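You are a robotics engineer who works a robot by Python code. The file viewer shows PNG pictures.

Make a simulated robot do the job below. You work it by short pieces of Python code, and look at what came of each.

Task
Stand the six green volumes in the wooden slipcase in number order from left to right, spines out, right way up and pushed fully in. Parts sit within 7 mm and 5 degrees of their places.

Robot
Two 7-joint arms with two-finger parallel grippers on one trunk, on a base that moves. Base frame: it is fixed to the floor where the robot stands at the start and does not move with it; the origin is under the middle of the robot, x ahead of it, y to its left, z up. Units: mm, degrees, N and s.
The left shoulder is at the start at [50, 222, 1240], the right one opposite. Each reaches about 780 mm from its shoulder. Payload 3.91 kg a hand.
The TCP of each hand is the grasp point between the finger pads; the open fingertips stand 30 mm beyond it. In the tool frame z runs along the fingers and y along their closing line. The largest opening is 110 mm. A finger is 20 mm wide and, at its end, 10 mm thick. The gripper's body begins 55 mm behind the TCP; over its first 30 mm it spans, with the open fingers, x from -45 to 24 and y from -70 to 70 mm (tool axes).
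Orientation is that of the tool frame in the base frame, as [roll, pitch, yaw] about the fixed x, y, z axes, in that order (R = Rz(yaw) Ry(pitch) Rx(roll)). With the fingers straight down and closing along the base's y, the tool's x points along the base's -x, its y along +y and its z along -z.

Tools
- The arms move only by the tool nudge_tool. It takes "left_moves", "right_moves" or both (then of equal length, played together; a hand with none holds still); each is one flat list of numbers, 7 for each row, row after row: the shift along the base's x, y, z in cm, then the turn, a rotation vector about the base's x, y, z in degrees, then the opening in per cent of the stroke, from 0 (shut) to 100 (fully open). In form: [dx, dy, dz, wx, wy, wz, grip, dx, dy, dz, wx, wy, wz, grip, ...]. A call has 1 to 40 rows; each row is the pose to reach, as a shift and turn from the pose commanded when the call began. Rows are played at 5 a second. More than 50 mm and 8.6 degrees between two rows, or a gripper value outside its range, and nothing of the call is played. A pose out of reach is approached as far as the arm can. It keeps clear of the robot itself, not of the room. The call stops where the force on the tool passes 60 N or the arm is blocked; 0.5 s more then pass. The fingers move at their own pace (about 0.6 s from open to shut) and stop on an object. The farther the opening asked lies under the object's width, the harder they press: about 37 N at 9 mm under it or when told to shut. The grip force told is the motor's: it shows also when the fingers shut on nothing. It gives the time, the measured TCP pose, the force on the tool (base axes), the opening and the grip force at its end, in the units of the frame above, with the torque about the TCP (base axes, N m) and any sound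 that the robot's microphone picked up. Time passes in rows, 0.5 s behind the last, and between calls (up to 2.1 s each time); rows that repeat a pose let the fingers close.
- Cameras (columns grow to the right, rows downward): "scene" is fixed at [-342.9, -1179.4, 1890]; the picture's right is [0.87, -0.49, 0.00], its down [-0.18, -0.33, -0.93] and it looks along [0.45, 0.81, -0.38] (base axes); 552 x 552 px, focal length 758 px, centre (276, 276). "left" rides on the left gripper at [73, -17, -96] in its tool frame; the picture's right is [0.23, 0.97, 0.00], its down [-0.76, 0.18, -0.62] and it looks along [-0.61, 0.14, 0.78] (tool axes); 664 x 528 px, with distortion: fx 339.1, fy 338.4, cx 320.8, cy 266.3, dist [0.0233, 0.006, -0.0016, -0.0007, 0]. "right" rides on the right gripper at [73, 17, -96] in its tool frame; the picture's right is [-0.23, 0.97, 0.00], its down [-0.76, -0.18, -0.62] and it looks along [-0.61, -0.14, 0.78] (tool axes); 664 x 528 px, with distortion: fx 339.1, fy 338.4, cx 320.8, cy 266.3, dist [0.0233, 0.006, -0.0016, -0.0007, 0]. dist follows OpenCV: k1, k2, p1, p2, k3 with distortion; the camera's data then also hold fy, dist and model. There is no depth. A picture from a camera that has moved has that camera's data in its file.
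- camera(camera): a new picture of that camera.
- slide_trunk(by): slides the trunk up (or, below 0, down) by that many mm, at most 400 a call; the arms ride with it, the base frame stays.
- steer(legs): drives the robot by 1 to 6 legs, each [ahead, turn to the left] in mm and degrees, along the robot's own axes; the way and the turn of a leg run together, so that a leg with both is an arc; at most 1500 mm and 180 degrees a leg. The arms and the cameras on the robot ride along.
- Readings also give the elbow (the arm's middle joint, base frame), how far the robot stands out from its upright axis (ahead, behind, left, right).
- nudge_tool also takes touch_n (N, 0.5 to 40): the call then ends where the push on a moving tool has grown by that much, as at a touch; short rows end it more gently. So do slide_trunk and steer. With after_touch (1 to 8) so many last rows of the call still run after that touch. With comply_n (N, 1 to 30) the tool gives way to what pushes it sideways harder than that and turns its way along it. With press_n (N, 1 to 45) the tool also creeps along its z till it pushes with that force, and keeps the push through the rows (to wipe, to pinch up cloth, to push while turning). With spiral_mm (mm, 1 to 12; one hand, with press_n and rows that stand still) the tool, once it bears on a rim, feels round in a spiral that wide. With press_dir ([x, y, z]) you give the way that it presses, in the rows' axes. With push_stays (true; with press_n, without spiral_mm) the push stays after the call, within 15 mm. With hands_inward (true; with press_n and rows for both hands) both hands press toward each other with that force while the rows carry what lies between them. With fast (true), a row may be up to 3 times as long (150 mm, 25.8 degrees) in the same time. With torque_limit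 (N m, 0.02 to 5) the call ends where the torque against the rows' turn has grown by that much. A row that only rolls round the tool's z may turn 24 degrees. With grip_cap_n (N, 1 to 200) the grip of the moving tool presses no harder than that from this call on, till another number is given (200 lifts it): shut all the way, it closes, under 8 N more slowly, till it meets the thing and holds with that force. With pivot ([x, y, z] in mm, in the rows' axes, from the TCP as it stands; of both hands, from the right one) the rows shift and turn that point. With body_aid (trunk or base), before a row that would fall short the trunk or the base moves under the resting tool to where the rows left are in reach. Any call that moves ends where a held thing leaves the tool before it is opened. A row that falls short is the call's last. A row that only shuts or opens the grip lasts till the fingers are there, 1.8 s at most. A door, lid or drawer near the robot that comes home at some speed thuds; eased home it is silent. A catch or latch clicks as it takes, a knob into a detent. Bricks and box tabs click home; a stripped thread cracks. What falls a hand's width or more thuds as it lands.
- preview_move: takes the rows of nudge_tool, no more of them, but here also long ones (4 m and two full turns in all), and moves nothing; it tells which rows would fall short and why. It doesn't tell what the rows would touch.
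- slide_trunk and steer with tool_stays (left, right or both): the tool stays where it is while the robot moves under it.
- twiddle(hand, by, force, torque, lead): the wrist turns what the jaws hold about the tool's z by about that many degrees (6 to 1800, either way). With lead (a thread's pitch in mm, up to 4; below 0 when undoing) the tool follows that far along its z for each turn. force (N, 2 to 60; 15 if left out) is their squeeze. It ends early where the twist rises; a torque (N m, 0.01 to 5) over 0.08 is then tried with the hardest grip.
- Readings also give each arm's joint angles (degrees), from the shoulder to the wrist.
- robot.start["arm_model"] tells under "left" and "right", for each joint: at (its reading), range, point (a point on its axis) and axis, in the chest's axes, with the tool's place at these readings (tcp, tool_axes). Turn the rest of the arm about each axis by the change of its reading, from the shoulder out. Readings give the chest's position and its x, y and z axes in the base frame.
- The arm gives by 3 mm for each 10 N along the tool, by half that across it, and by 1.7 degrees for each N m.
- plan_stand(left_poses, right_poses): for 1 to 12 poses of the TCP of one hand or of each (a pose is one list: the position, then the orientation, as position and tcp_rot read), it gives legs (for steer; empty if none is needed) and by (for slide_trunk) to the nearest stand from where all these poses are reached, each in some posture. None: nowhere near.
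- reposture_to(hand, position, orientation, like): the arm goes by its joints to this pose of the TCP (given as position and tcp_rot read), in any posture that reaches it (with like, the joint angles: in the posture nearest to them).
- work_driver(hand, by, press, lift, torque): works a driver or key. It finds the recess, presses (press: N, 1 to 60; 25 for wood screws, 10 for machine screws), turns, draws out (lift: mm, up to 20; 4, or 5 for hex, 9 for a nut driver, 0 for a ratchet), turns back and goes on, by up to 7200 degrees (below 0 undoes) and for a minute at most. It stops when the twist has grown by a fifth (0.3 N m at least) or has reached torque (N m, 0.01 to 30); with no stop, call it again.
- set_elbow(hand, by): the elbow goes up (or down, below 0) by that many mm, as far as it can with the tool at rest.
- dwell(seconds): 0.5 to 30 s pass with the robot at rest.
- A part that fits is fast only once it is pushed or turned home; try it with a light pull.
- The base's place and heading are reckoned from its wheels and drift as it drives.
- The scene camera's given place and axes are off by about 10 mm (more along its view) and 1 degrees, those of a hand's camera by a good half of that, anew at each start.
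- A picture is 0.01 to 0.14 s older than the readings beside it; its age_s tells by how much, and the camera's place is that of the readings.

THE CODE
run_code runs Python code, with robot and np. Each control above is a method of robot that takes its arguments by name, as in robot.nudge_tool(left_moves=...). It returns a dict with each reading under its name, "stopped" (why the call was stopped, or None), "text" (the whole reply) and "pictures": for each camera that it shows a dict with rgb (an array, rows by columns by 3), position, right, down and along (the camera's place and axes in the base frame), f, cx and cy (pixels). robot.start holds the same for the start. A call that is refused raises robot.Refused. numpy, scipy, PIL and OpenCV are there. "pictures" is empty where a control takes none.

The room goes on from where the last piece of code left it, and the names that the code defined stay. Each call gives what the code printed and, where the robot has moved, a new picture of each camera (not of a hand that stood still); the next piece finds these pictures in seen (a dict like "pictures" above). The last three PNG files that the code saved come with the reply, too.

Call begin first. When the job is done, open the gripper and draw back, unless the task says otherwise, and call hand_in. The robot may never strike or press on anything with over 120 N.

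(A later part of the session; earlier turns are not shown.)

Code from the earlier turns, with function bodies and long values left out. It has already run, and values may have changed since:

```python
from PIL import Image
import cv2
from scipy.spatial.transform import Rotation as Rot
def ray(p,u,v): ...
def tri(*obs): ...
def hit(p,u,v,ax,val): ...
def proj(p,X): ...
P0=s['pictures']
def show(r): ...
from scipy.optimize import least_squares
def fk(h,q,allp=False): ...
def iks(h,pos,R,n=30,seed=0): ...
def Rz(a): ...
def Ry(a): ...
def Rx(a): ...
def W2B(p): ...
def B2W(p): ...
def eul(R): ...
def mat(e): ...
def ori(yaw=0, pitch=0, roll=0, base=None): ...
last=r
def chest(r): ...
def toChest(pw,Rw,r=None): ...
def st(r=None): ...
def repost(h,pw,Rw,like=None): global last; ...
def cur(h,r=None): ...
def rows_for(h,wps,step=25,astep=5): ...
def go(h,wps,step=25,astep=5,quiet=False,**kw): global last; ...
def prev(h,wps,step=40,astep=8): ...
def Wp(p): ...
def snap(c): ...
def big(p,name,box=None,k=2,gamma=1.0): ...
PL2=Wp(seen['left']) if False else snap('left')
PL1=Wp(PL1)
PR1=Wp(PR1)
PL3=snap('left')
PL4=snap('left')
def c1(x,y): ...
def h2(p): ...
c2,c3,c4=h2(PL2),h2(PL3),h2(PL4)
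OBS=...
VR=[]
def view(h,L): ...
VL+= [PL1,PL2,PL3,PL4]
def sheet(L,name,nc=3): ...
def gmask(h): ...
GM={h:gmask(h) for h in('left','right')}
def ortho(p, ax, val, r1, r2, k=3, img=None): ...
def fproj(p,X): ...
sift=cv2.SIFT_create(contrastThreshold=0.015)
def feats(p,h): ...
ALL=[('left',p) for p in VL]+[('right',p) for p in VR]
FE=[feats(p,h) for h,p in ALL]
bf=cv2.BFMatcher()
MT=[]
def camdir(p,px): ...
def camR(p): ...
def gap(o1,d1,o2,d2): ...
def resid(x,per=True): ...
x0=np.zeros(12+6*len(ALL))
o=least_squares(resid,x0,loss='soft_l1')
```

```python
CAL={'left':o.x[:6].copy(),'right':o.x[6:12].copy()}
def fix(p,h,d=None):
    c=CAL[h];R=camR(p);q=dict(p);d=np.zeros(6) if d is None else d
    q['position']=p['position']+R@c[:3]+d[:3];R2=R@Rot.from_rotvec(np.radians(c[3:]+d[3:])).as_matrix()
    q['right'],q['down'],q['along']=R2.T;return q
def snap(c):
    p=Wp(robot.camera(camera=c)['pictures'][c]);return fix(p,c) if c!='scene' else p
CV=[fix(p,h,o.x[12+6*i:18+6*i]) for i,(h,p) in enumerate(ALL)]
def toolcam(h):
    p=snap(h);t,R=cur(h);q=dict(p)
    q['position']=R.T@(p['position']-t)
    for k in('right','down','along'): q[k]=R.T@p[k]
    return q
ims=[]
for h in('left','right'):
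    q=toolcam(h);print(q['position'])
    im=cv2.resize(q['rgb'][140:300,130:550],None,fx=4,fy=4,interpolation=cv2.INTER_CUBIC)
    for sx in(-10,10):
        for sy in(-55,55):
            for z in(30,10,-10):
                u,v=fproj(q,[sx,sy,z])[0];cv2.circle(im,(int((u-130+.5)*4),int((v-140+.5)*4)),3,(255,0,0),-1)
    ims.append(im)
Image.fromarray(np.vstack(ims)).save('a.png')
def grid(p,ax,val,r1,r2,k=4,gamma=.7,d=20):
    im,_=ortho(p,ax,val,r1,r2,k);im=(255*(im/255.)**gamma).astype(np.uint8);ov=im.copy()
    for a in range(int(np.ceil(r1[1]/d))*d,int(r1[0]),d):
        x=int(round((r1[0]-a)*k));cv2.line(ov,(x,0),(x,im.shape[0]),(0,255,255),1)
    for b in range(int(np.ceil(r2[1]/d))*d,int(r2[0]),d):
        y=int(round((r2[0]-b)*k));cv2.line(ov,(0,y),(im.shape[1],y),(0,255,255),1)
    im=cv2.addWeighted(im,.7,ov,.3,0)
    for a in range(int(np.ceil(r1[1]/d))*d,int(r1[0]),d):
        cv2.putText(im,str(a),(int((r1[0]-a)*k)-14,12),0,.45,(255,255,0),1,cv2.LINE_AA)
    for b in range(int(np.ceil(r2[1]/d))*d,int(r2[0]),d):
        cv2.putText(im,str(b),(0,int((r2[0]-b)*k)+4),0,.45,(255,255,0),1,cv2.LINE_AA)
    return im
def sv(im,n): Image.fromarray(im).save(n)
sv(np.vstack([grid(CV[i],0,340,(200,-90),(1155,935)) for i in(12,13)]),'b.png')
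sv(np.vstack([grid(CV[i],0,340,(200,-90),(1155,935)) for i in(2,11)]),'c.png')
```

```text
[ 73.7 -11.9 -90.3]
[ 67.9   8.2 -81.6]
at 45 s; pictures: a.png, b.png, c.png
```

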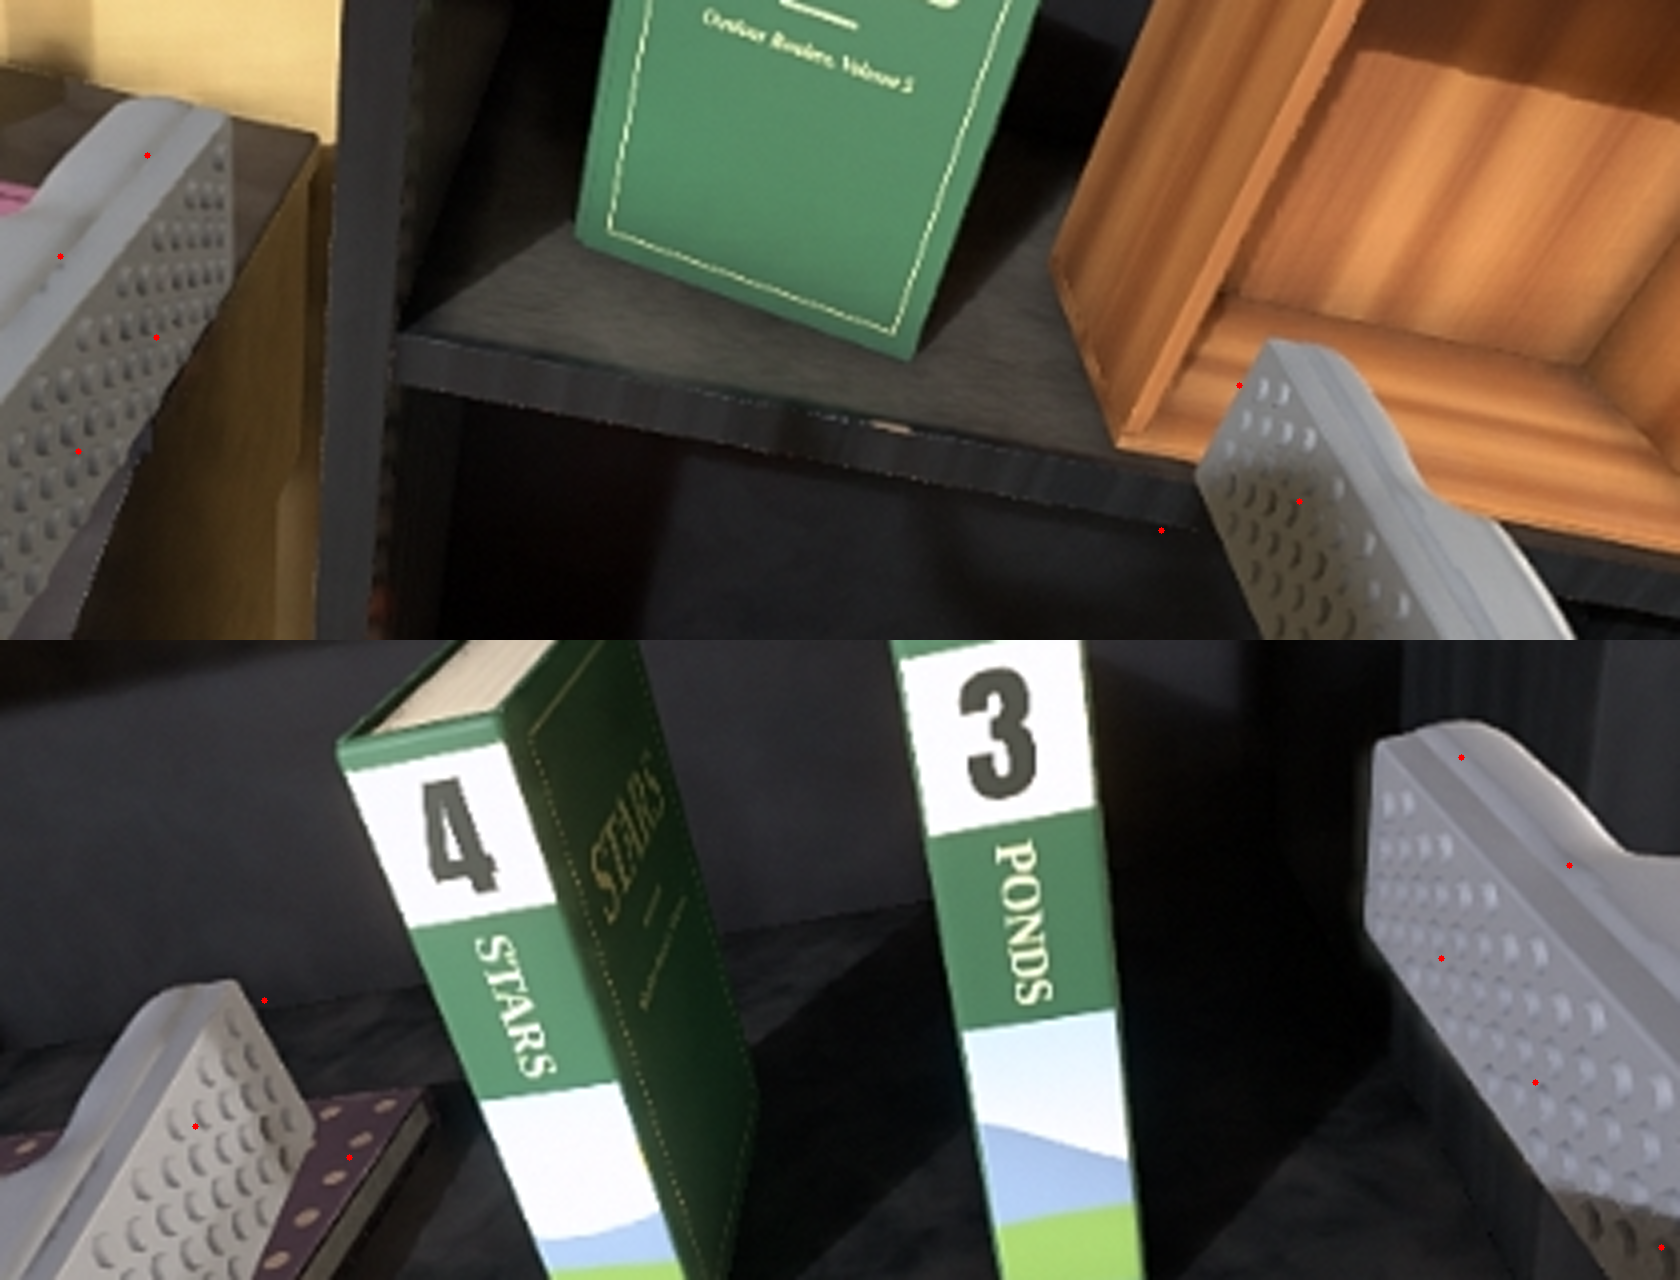

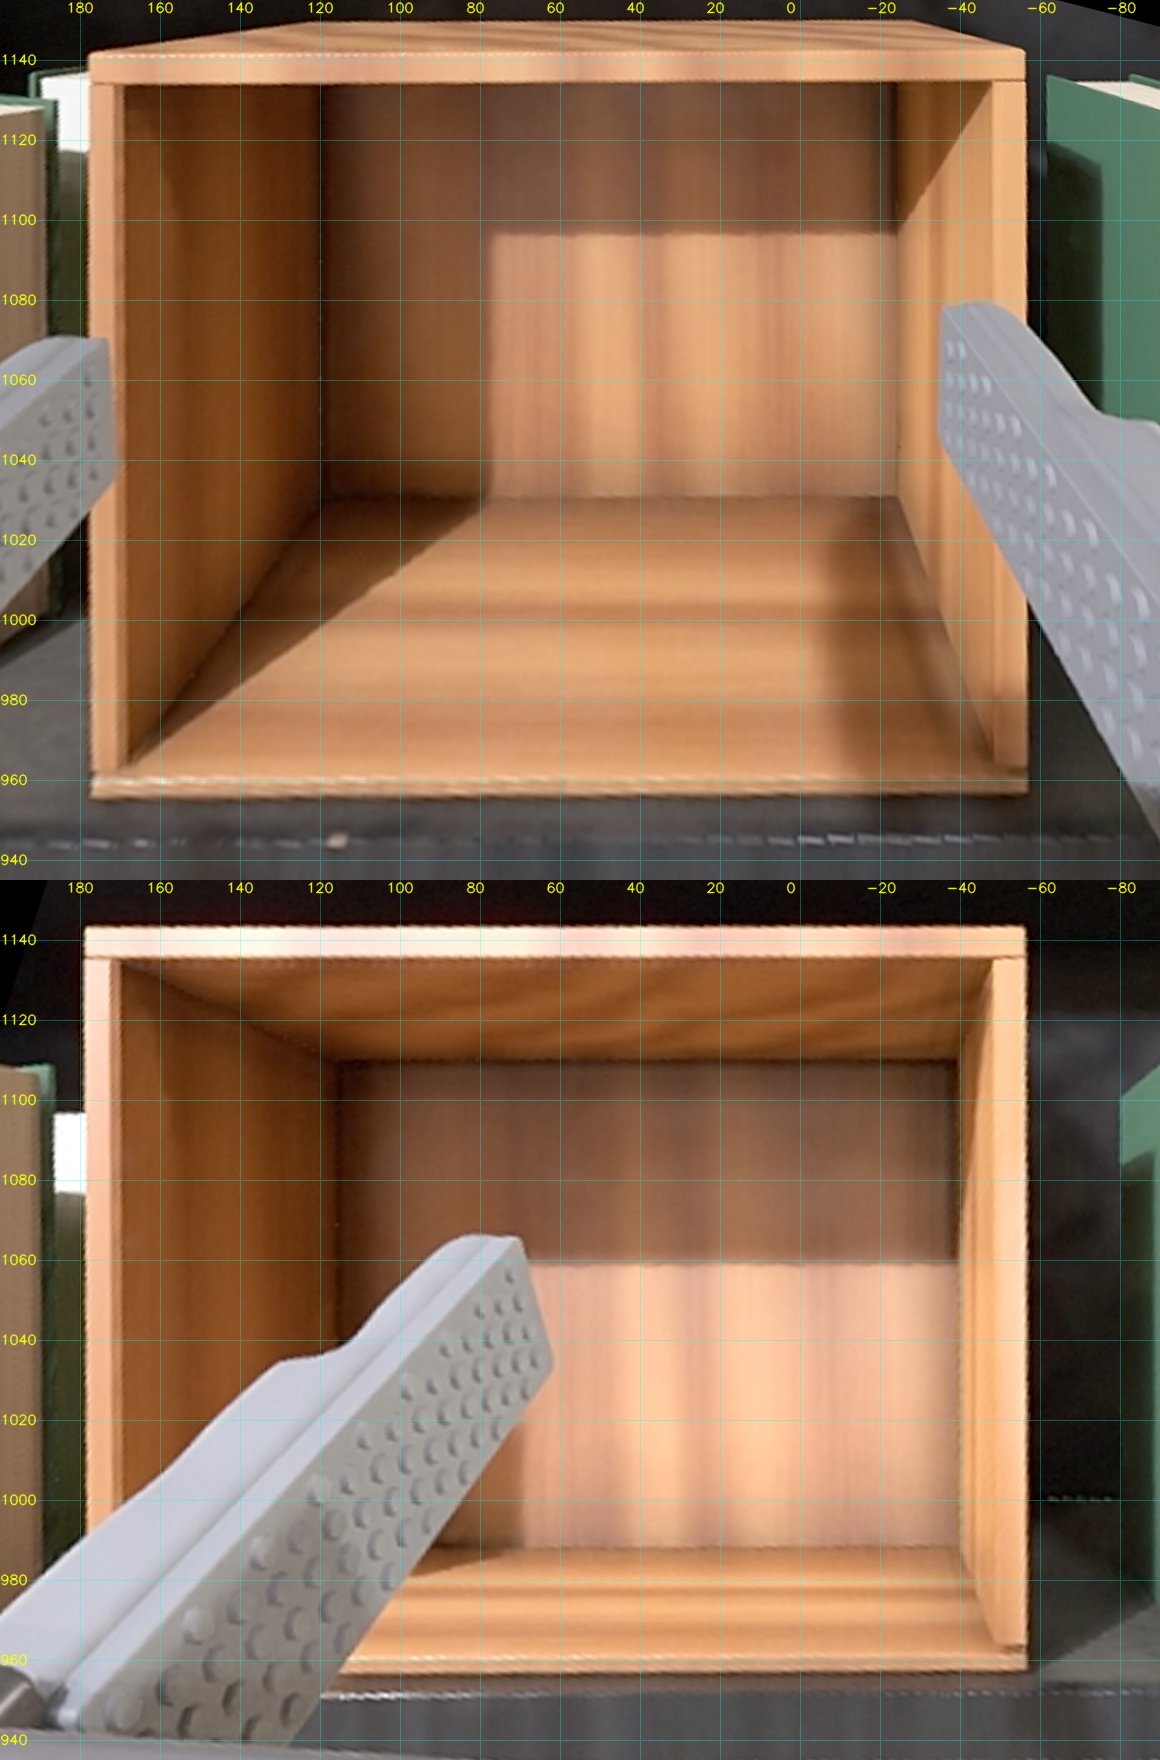

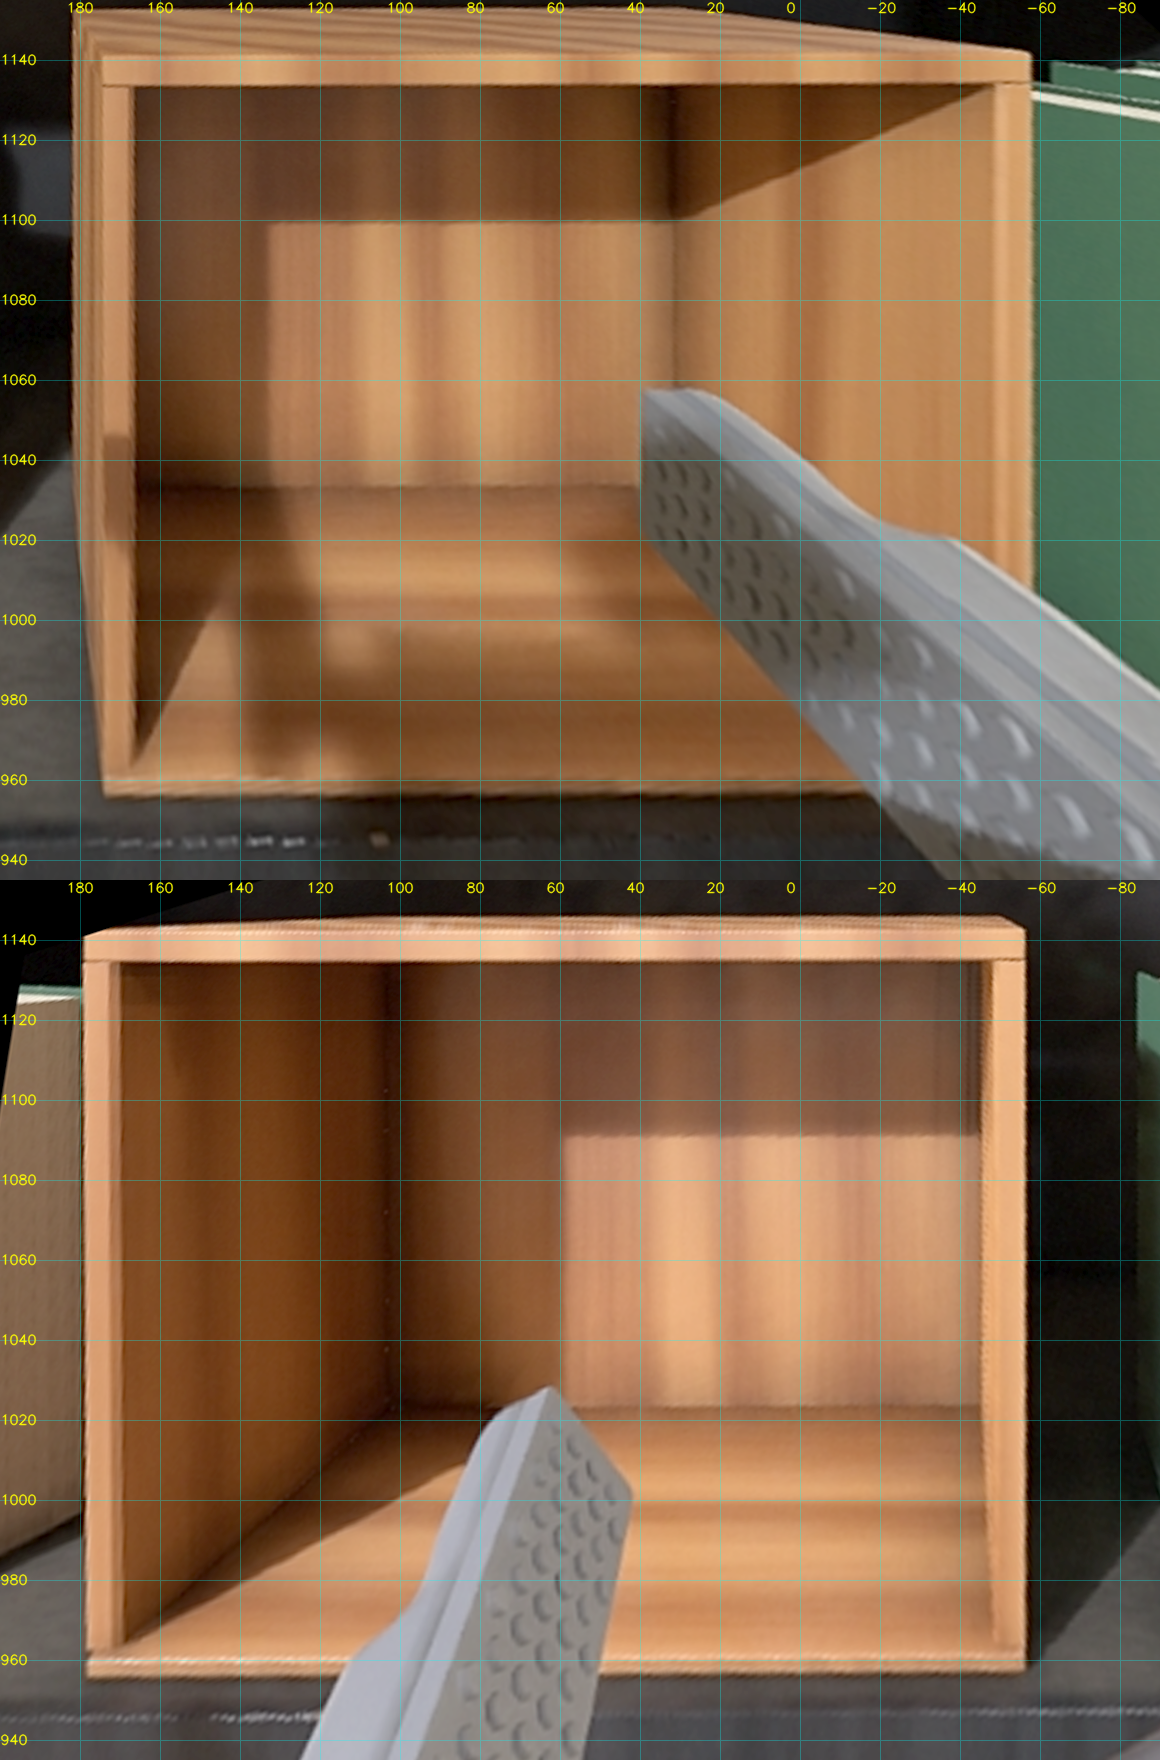

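```python
def toolcam0(h):
    p=Wp(robot.camera(camera=h)['pictures'][h]);t,R=cur(h);q=dict(p)
    q['position']=R.T@(p['position']-t)
    for k in('right','down','along'): q[k]=R.T@p[k]
    return q
TC0={h:toolcam0(h) for h in('left','right')}
f4=lambda x,y:(130+x/4-.5,140+y/4-.5)
FT={'left':np.array([f4(232,113),f4(231,285),f4(1270,340),f4(1195,478)]),'right':np.array([f4(236,982-640),f4(316,1130-640),f4(1374,742-640),f4(1365,928-640)])}
def tips(w=10,y=55,z=30): return np.array([[w,-y,z],[-w,-y,z],[w,y,z],[-w,y,z]])
for h in FT:
    print(h,TC0[h]['position'],'\n',np.c_[FT[h],fproj(TC0[h],tips())])
def fixc(p,c):
    R=camR(p);q=dict(p);q['position']=p['position']+R@c[:3];q['right'],q['down'],q['along']=(R@Rot.from_rotvec(np.radians(c[3:])).as_matrix()).T;return q
def resid2(x):
    r1=resid(x[:-3]);g=x[-3:]
    r2=[(fproj(fixc(TC0[h],x[6*k:6*k+6]),tips(10+g[0],55+g[1],30+g[2]))-FT[h]).ravel()/0.5 for k,h in enumerate(('left','right'))]
    return np.r_[r1,r2[0],r2[1],g/1.0]
o2=least_squares(resid2,np.r_[x0,0,0,0],loss='soft_l1')
print(np.round(o2.x[:12],2).tolist(),o2.x[-3:],o2.fun[-19:-3]*.5,o.cost,o2.cost)
print(np.round(o2.x[12:-3].reshape(-1,6)*[1,1,1,10,10,10],1))
```

```text
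left [ 74.4 -15.2 -96.9] 
 [[187.5 167.8 183.5 172. ]
 [187.2 210.8 184.5 215.9]
 [447.  224.5 444.  227. ]
 [428.2 259.  425.  262.3]]
right [ 73.7  16.5 -96.4] 
 [[188.5 225.  193.9 225. ]
 [208.5 262.  213.5 260.5]
 [473.  165.  455.7 169.8]
 [470.8 211.5 454.8 214. ]]
[-1.89, 2.62, 0.7, 0.5, 0.25, -0.17, -1.28, -0.62, 11.08, 0.16, -0.14, -0.4] [-0.4  0.1  0.3] [-0.9  0.2 -0.3  0.1 -0.2  0.1 -0.1  0.   0.1 -1.3  0.5 -1.4  0.3  0.2 -0.1  0.4] 2961.5858542853334 3014.853601490241
[[-0.4 -0.1 -1.5 -0.6  2.3  0.2]
 [-0.1  0.4  1.1  0.6  0.3  0.2]
 [ 0.1  1.8  0.4  0.4  1.7 -0.7]
 [ 0.6 -1.3  0.7  0.4 -0.4  2.4]
 [ 0.4 -1.4 -0.5  2.2  1.   0.4]
 [ 2.5 -0.5  0.7  0.2  0.4  0.1]
 [ 0.  -2.8 -1.1  0.5 -0.1 -2.4]
 [-0.2 -0.4  0.8  0.4  0.8  0.1]
 [ 0.  -0.3  1.3 -1.9  0.3  0.7]
 [ 0.   3.  -0.8  0.3  0.6  0.3]
 [-1.2 -0.6  0.4 -1.7 -0.8 -1.5]
 [ 0.8  1.9  0.1  1.3 -0.   0.4]
 [-1.2  2.5 -0.2 -1.3  1.2 -0. ]
 [-1.1  0.4 -1.1 -0.7 -1.7 -0.7]
 [ 0.4 -3.  -0.9  2.  -5.6  0.8]
 [ 0.1  1.   0.2  0.9 -0.7  0.8]
 [-0.3  0.5 -0.1 -2.9 -0.2 -1.4]
 [ 0.  -0.2 -2.  -0.8  0.7 -2. ]
 [ 0.1  0.1  0.4 -0.3 -0.5 -1. ]]
at 45 s; pictures: none, as the robot has not moved
```

```python
CAL={'left':o2.x[:6].copy(),'right':o2.x[6:12].copy()}
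CV=[fix(p,h,o2.x[12+6*i:18+6*i]) for i,(h,p) in enumerate(ALL)]
mp={id(PL1):5,id(PL2):6,id(PL3):7,id(PL4):8,id(PR1):18}
for k,ob in OBS.items():
    oo=[(CV[mp[id(p)]],u,v) for p,u,v in ob if id(p) in mp]
    if len(oo)>1: print(k,tri(*oo))
sv(np.hstack([grid(CV[i],0,335,(-40,-300),(1150,930),k=3) for i in(9,14)]),'a.png')
sv(np.hstack([grid(CV[i],0,335,(0,-300),(1440,1200),k=3) for i in(16,17)]),'b.png')
sv(np.hstack([grid(CV[i],2,1118,(-40,-300),(500,300),k=3) for i in(14,15)]),'c.png')
```

```text
5 top spine front (array([ 398.1,  355.9, 1116.6]), [0.5, 0.5, 0.6, 0.5])
5 top fore front (array([ 363.5,  241.2, 1117.7]), [2.1, 1.2, 0.6, 0.5])
5 top fore back (array([ 398.2,  231.6, 1117.9]), [0.8, 0.5, 0.6, 0.1])
5 top spine back (array([ 431.8,  344.4, 1116.9]), [0.3, 0.2, 0.1])
5 bot spine front (array([397. , 354.7, 952.8]), [0.3, 0.6, 0.6, 0.4])
5 bot fore front (array([362.8, 241.3, 953.3]), [0.4, 0.8, 1.1])
2 top spine R (array([ 464. ,  258.1, 1118.8]), [2.8, 2.3, 0.5])
2 top spine L (array([ 467.7,  294.5, 1117.7]), [0.0, 0.0])
2 top back R (array([ 579.4,  239.4, 1117.3]), [0.4, 0.2, 0.5])
case TL front (array([ 334.6,  177.2, 1137.8]), [0.7, 0.2, 0.2, 0.5])
case TL back (array([ 458.5,  176. , 1138. ]), [0.1, 0.2, 0.3])
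case TL inner (array([ 335.4,  169.6, 1130.8]), [0.5, 0.4, 0.4, 0.5])
case BL front (array([333.8, 176.3, 954.8]), [0.3, 0.3])
case BR front (array([338.5, -60.2, 952.5]), [0.4, 0.9, 1.3])
case TR front (array([ 356.2,  -75.6, 1142.3]), [5.3, 5.3])
case in back BR (array([448.5, -47.7, 962. ]), [0.8, 0.8])
shelf mark (array([324.5, 250.6, 949.7]), [0.6, 0.6])
at 45 s; pictures: a.png, b.png, c.png
```

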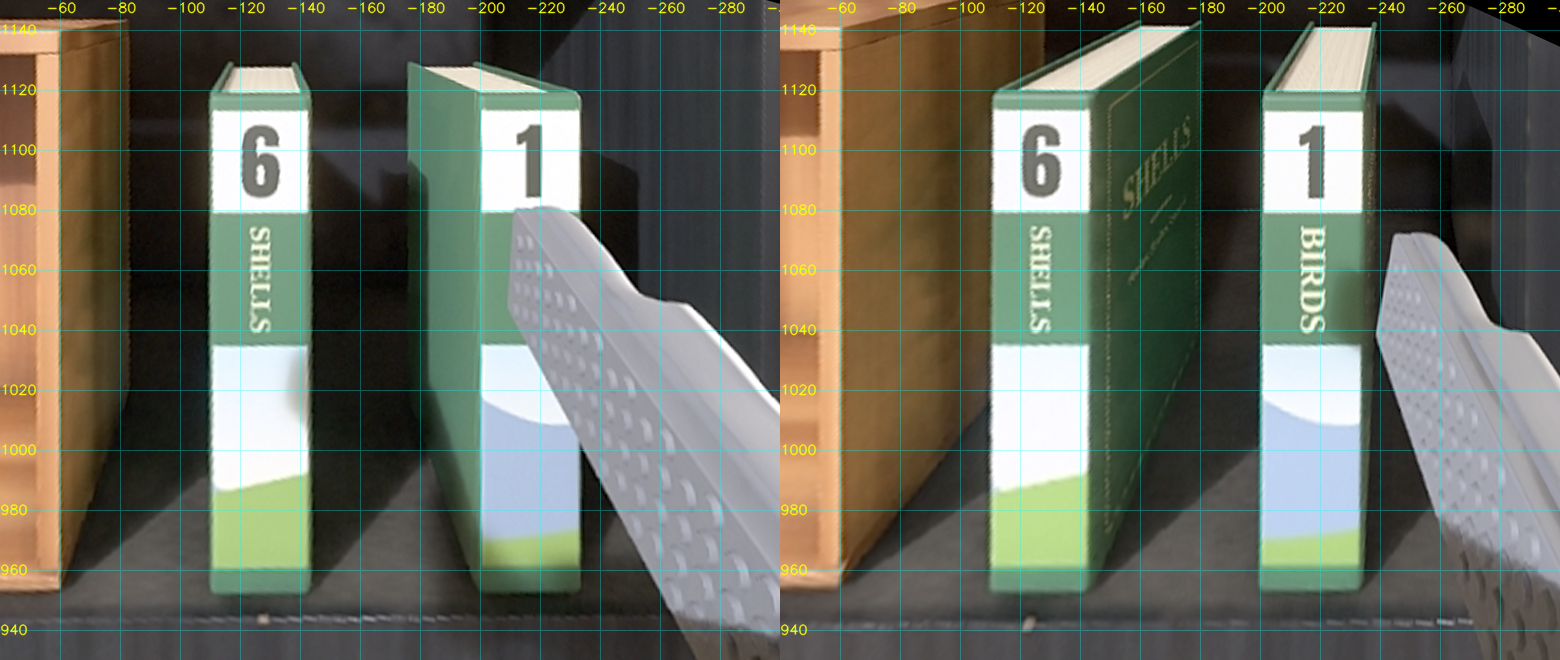

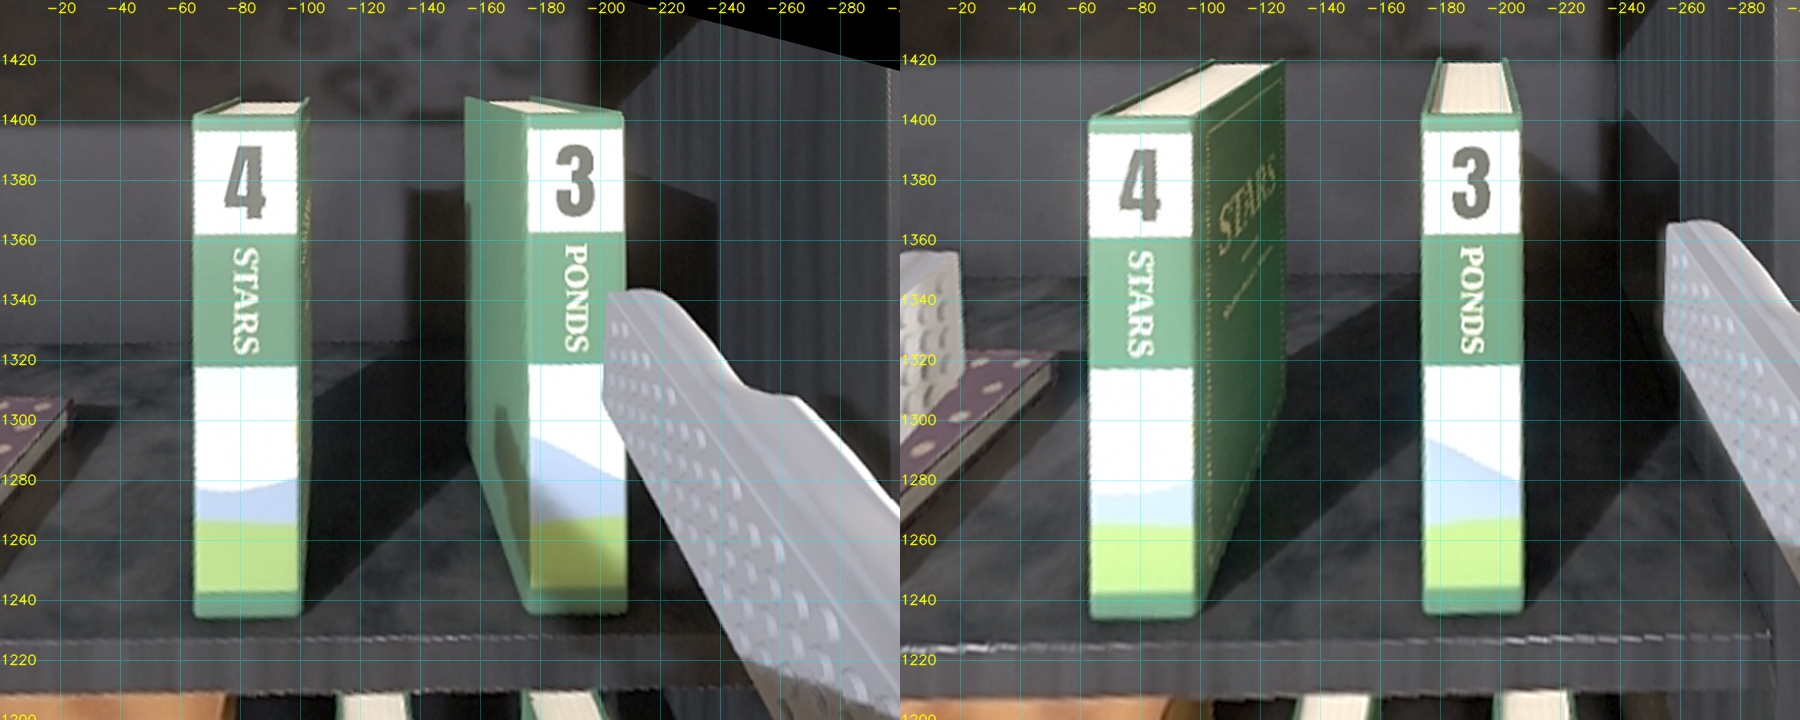

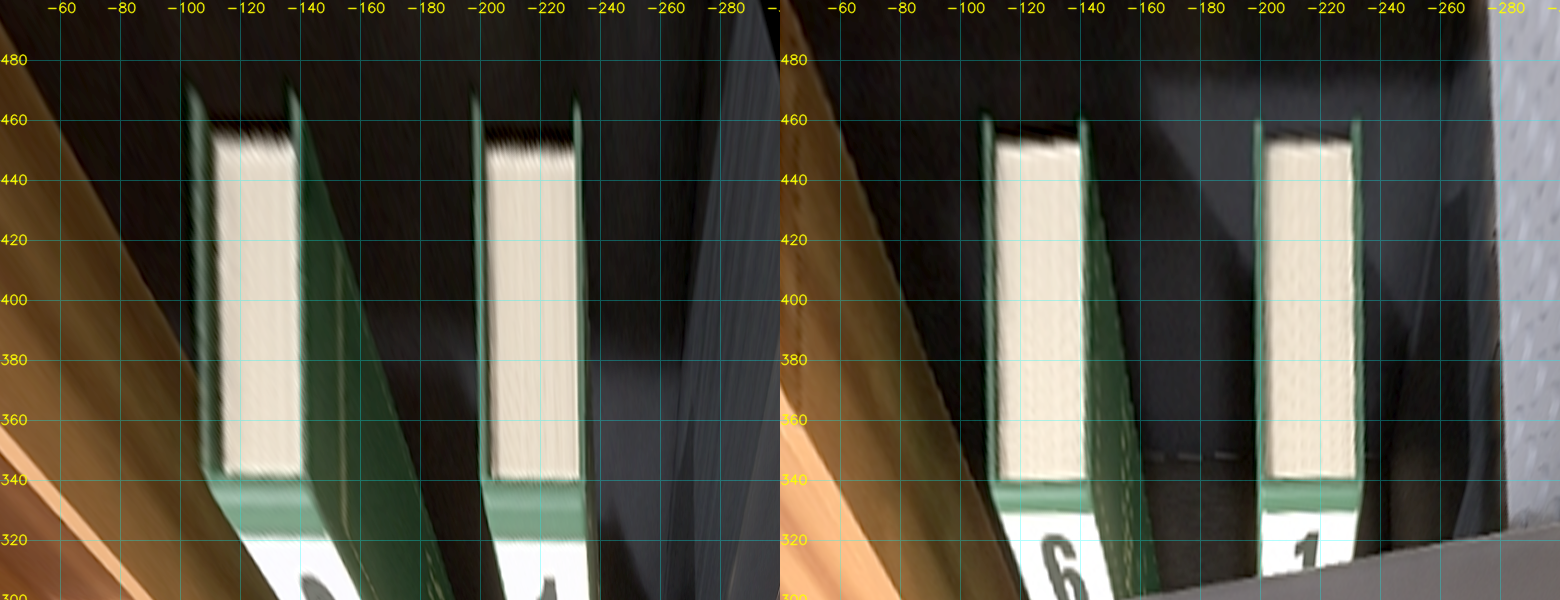

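```python
go('right',[([170,-100,1200],ori(0,-5)),([220,60,1050],ori(0,-15))],quiet=True)
A1=snap('right')
go('right',[([260,120,1040],ori(0,-15))],quiet=True)
A2=snap('right')
go('right',[([260,0,1040],ori(0,-15))],quiet=True)
A3=snap('right')
go('right',[([200,60,980],ori(0,-35))],quiet=True)
A4=snap('right');st()
sheet([A1,A2,A3,A4],'a.png',2)
sv(np.vstack([np.hstack([grid(p,0,336,(200,-90),(1155,935),k=3) for p in pp]) for pp in((A1,A4),(A2,A3))]),'b.png')
```

```text
left W [  79.7  330.2 1100.3] ypr [-0.5  0.1 -0.1] open 110.0 gf 0.0 F [ 0.3 -0.6  1. ] T [0.01, 0.03, 0.03] q [31, 77, -61, 132, -37, -56, -75] el [-281.  550. 1171.]
right W [199.6  62.3 981.6] ypr [ -0.2 -35.3  -0.3] open 110.3 gf 0.0 F [1.  0.5 0.4] T [-0.0, -0.03, 0.0] q [48, -14, -101, 23, -72, -84, -37] el [-124.  -93. 1047.]
["right joints allow a turn about the tool's z of: [210.0, -130.0]"]
at 53 s; pictures: scene, right, a.png, b.png
```

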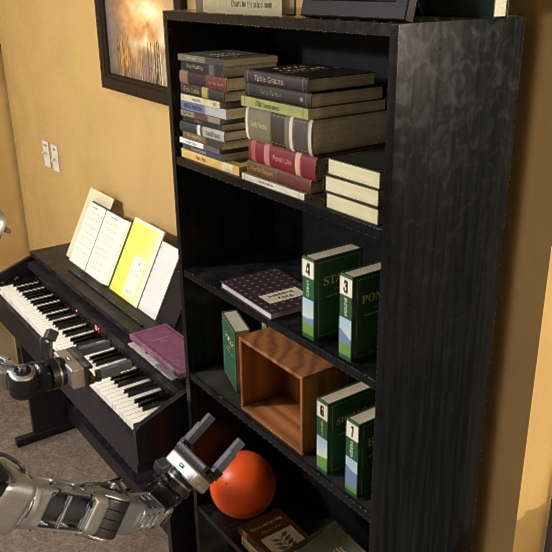

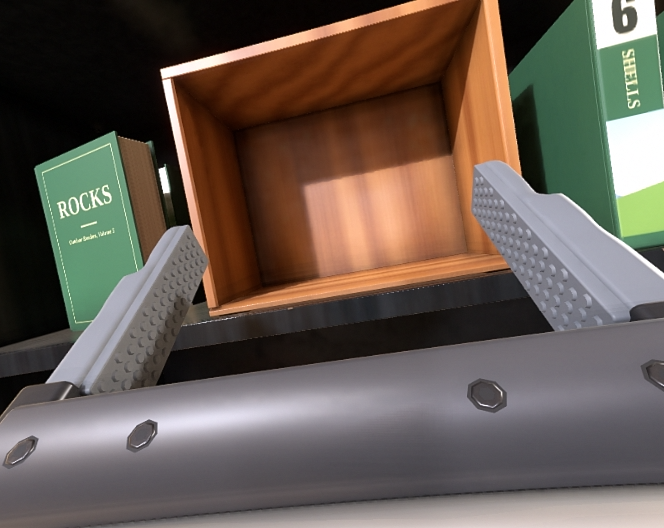

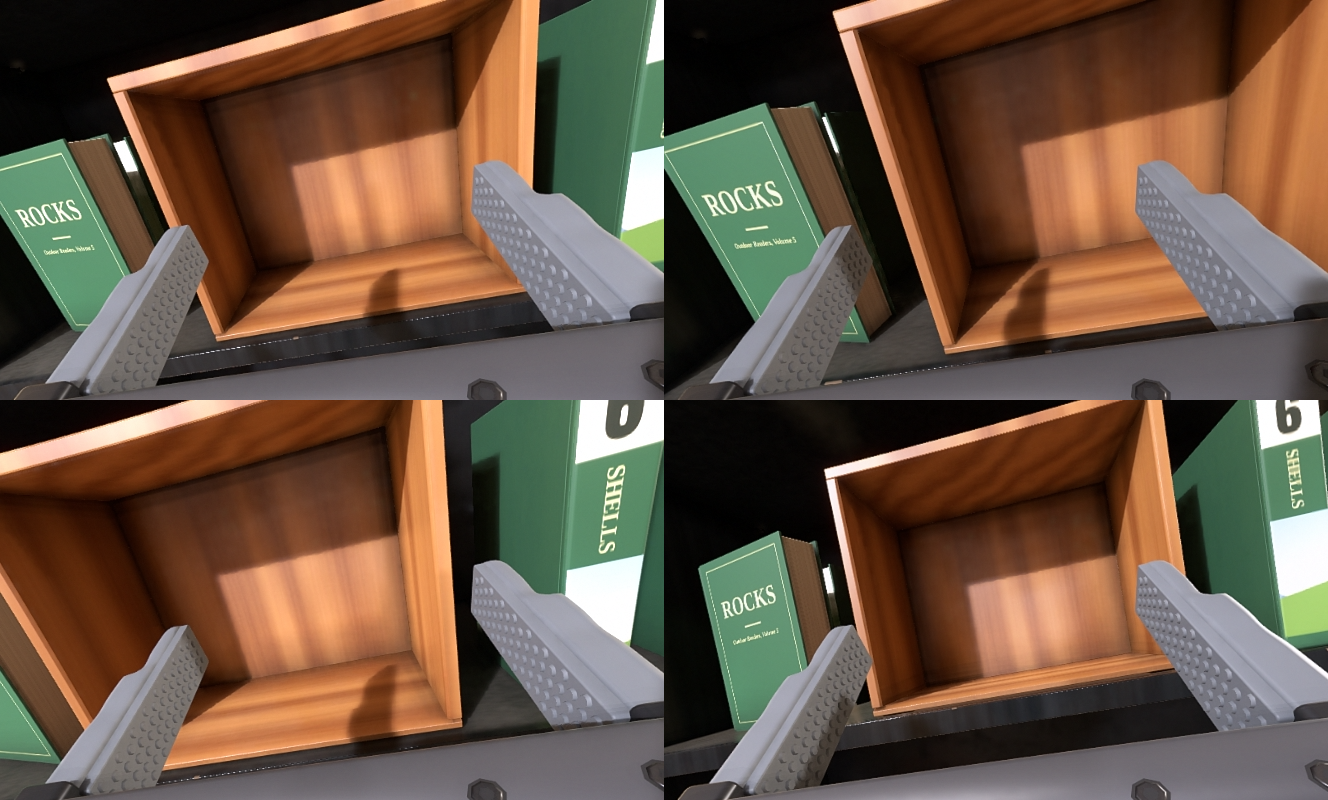

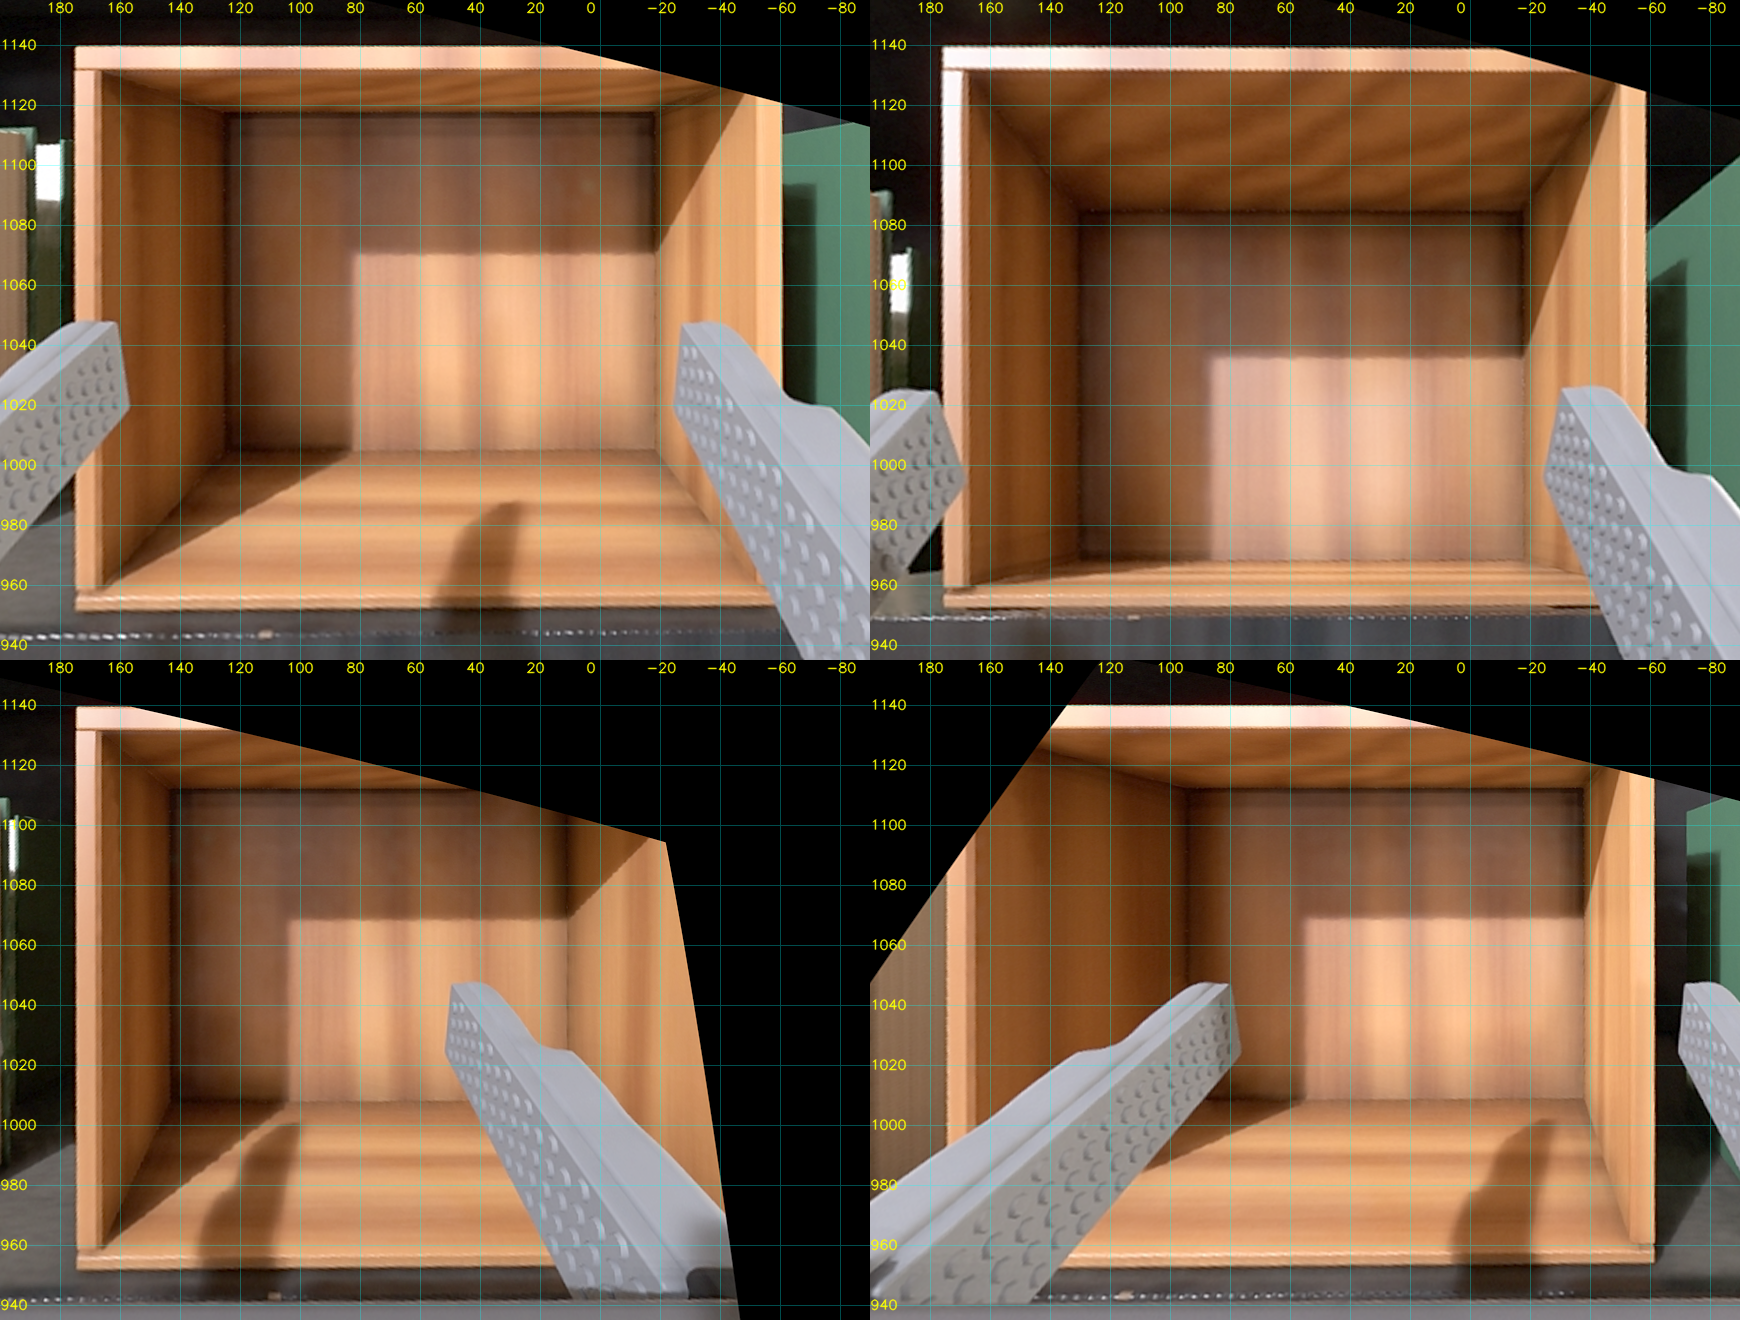

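```python
def op(p,v,z,u=336): a=fproj(p,[u,v,z])[0];return (p,a[0],a[1])
print('TL',tri(op(A1,124.3,1117.5),op(A4,130,1084.7),op(A2,143,1112),op(A3,94.5,1112.3)))
print('TR',tri(op(A1,-18.2,1117.5),op(A4,-17.7,1084.7),op(A3,-37.7,1112.3)))
print('BL',tri(op(A1,124.3,1005),op(A4,130,968.5),op(A2,143,1007.5)))
print('BR',tri(op(A1,-18.2,1005),op(A4,-17.7,968.5),op(A2,10.7,1007.8),op(A3,-37.7,1008.5)))
print('front BL',tri(op(A1,174.7,952),op(A4,175.3,952.7),op(A2,174.3,952)))
print('front TL',tri(op(A1,175,1139.7),op(A4,175.8,1139.3),op(A2,174.5,1139.5)))
for p in(A1,A2,A3,A4):
    print(p['position'])
for p,(a,b,c,d) in((A1,(124.3,-18.2,1117.5,1005)),(A4,(130,-17.7,1084.7,968.5))):
    for ub in(452,455,458):
        print(ub,hit(*op(p,a,c),0,ub),hit(*op(p,b,d),0,ub))
sv(np.hstack([grid(A4,0,336,(185,145),(980,940),k=14,d=10),grid(A2,0,336,(185,145),(980,940),k=14,d=10),grid(A3,0,336,(-30,-70),(980,940),k=14,d=10)]),'a.png')
```

```text
TL (array([ 452.3,  167.1, 1131.5]), [0.8, 1.0, 0.3, 0.4])
TR (array([ 454.3,  -51.7, 1132.1]), [0.8, 1.4, 0.8])
BL (array([448.9, 166.1, 960.4]), [1.0, 0.9, 0.3])
BR (array([451.6, -51.1, 959.9]), [0.4, 1.6, 0.4, 1.0])
front BL (array([334.5, 174. , 953. ]), [0.2, 0.5, 0.3])
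front TL (array([ 336.5,  175.3, 1139.7]), [0.1, 0.7, 0.6])
[ 116.4   45.1 1091.2]
[ 157.7  106.4 1082.4]
[ 159.7  -15.7 1082.6]
[ 91.2  49.6 986. ]
452 [ 452.   166.1 1131.4] [452.  -51.6 959.5]
455 [ 455.   167.2 1131.8] [455.  -52.5 958.3]
458 [ 458.   168.3 1132.1] [458.  -53.4 957.1]
452 [ 452.   168.1 1131.5] [452.  -49.6 960.2]
455 [ 455.   169.1 1132.7] [455.  -50.4 960. ]
458 [ 458.   170.  1133.9] [458.  -51.3 959.8]
at 53 s; pictures: a.png
```

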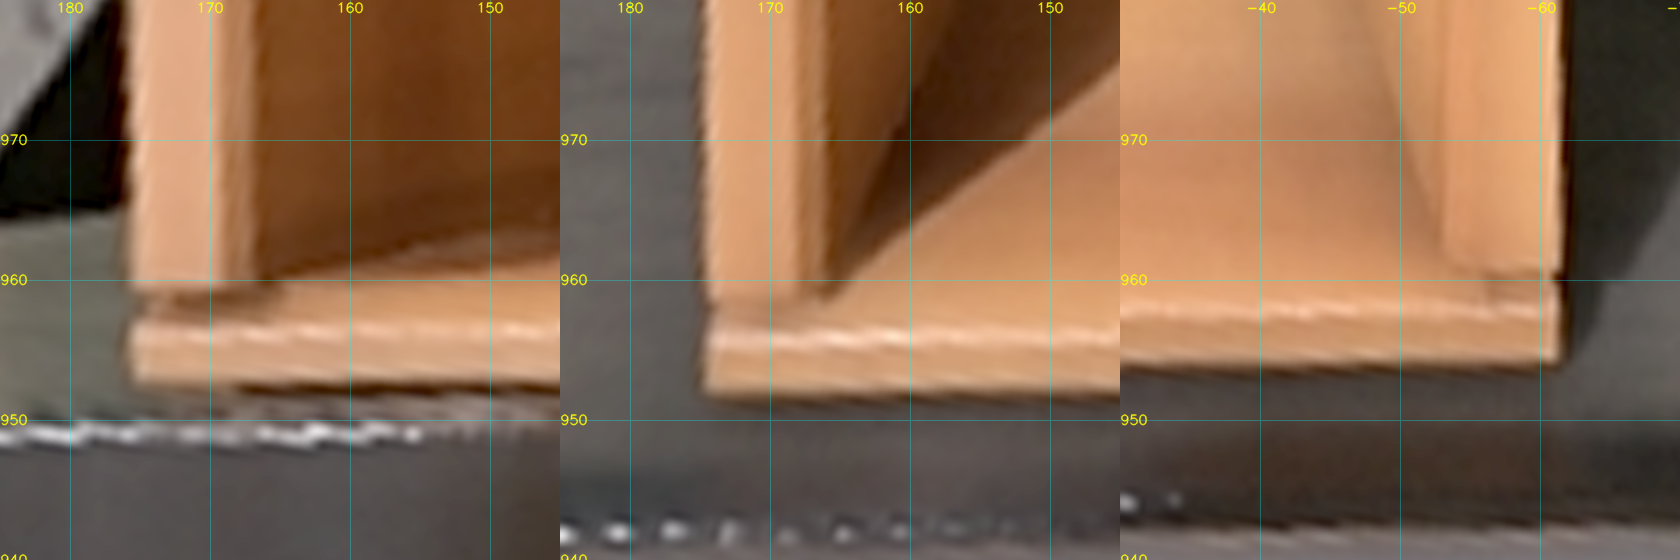

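```python
go('right',[([130,-150,1200],ori(0,-8))],quiet=True)
go('left',[([90,300,1190],ori(0,-5))],quiet=True)
last=robot.slide_trunk(by=-100)
last=robot.steer(legs=[[70,0]]);st();print(last['robot x, y, heading'],last['chest position'])
B1=snap('right');B2=snap('left')
sv(grid(B1,0,336,(100,-300),(1150,930),k=4),'a.png')
sv(grid(B2,0,336,(420,0),(1150,930),k=4),'b.png')
```

```text
left W [ 157.4  302.8 1089.7] ypr [ 0.1 -5.1 -0. ] open 110.0 gf 0.1 F [ 0.5 -0.2  0.5] T [-0.01, -0.01, 0.02] q [44, 73, -58, 138, -22, -61, -88] el [-189.  545. 1077.]
right W [ 198.8 -149.8 1099.7] ypr [ 0.2 -7.9 -0. ] open 110.3 gf 0.1 F [ 0.4 -0.3 -0.1] T [0.0, 0.02, 0.0] q [73, 57, -86, 129, -23, -73, -85] el [ -95. -418. 1089.]
[-322.8, 10.6, 6.1] [-320.3, 9.3, 1141.3]
at 60 s; pictures: scene, right, left, a.png, b.png
```

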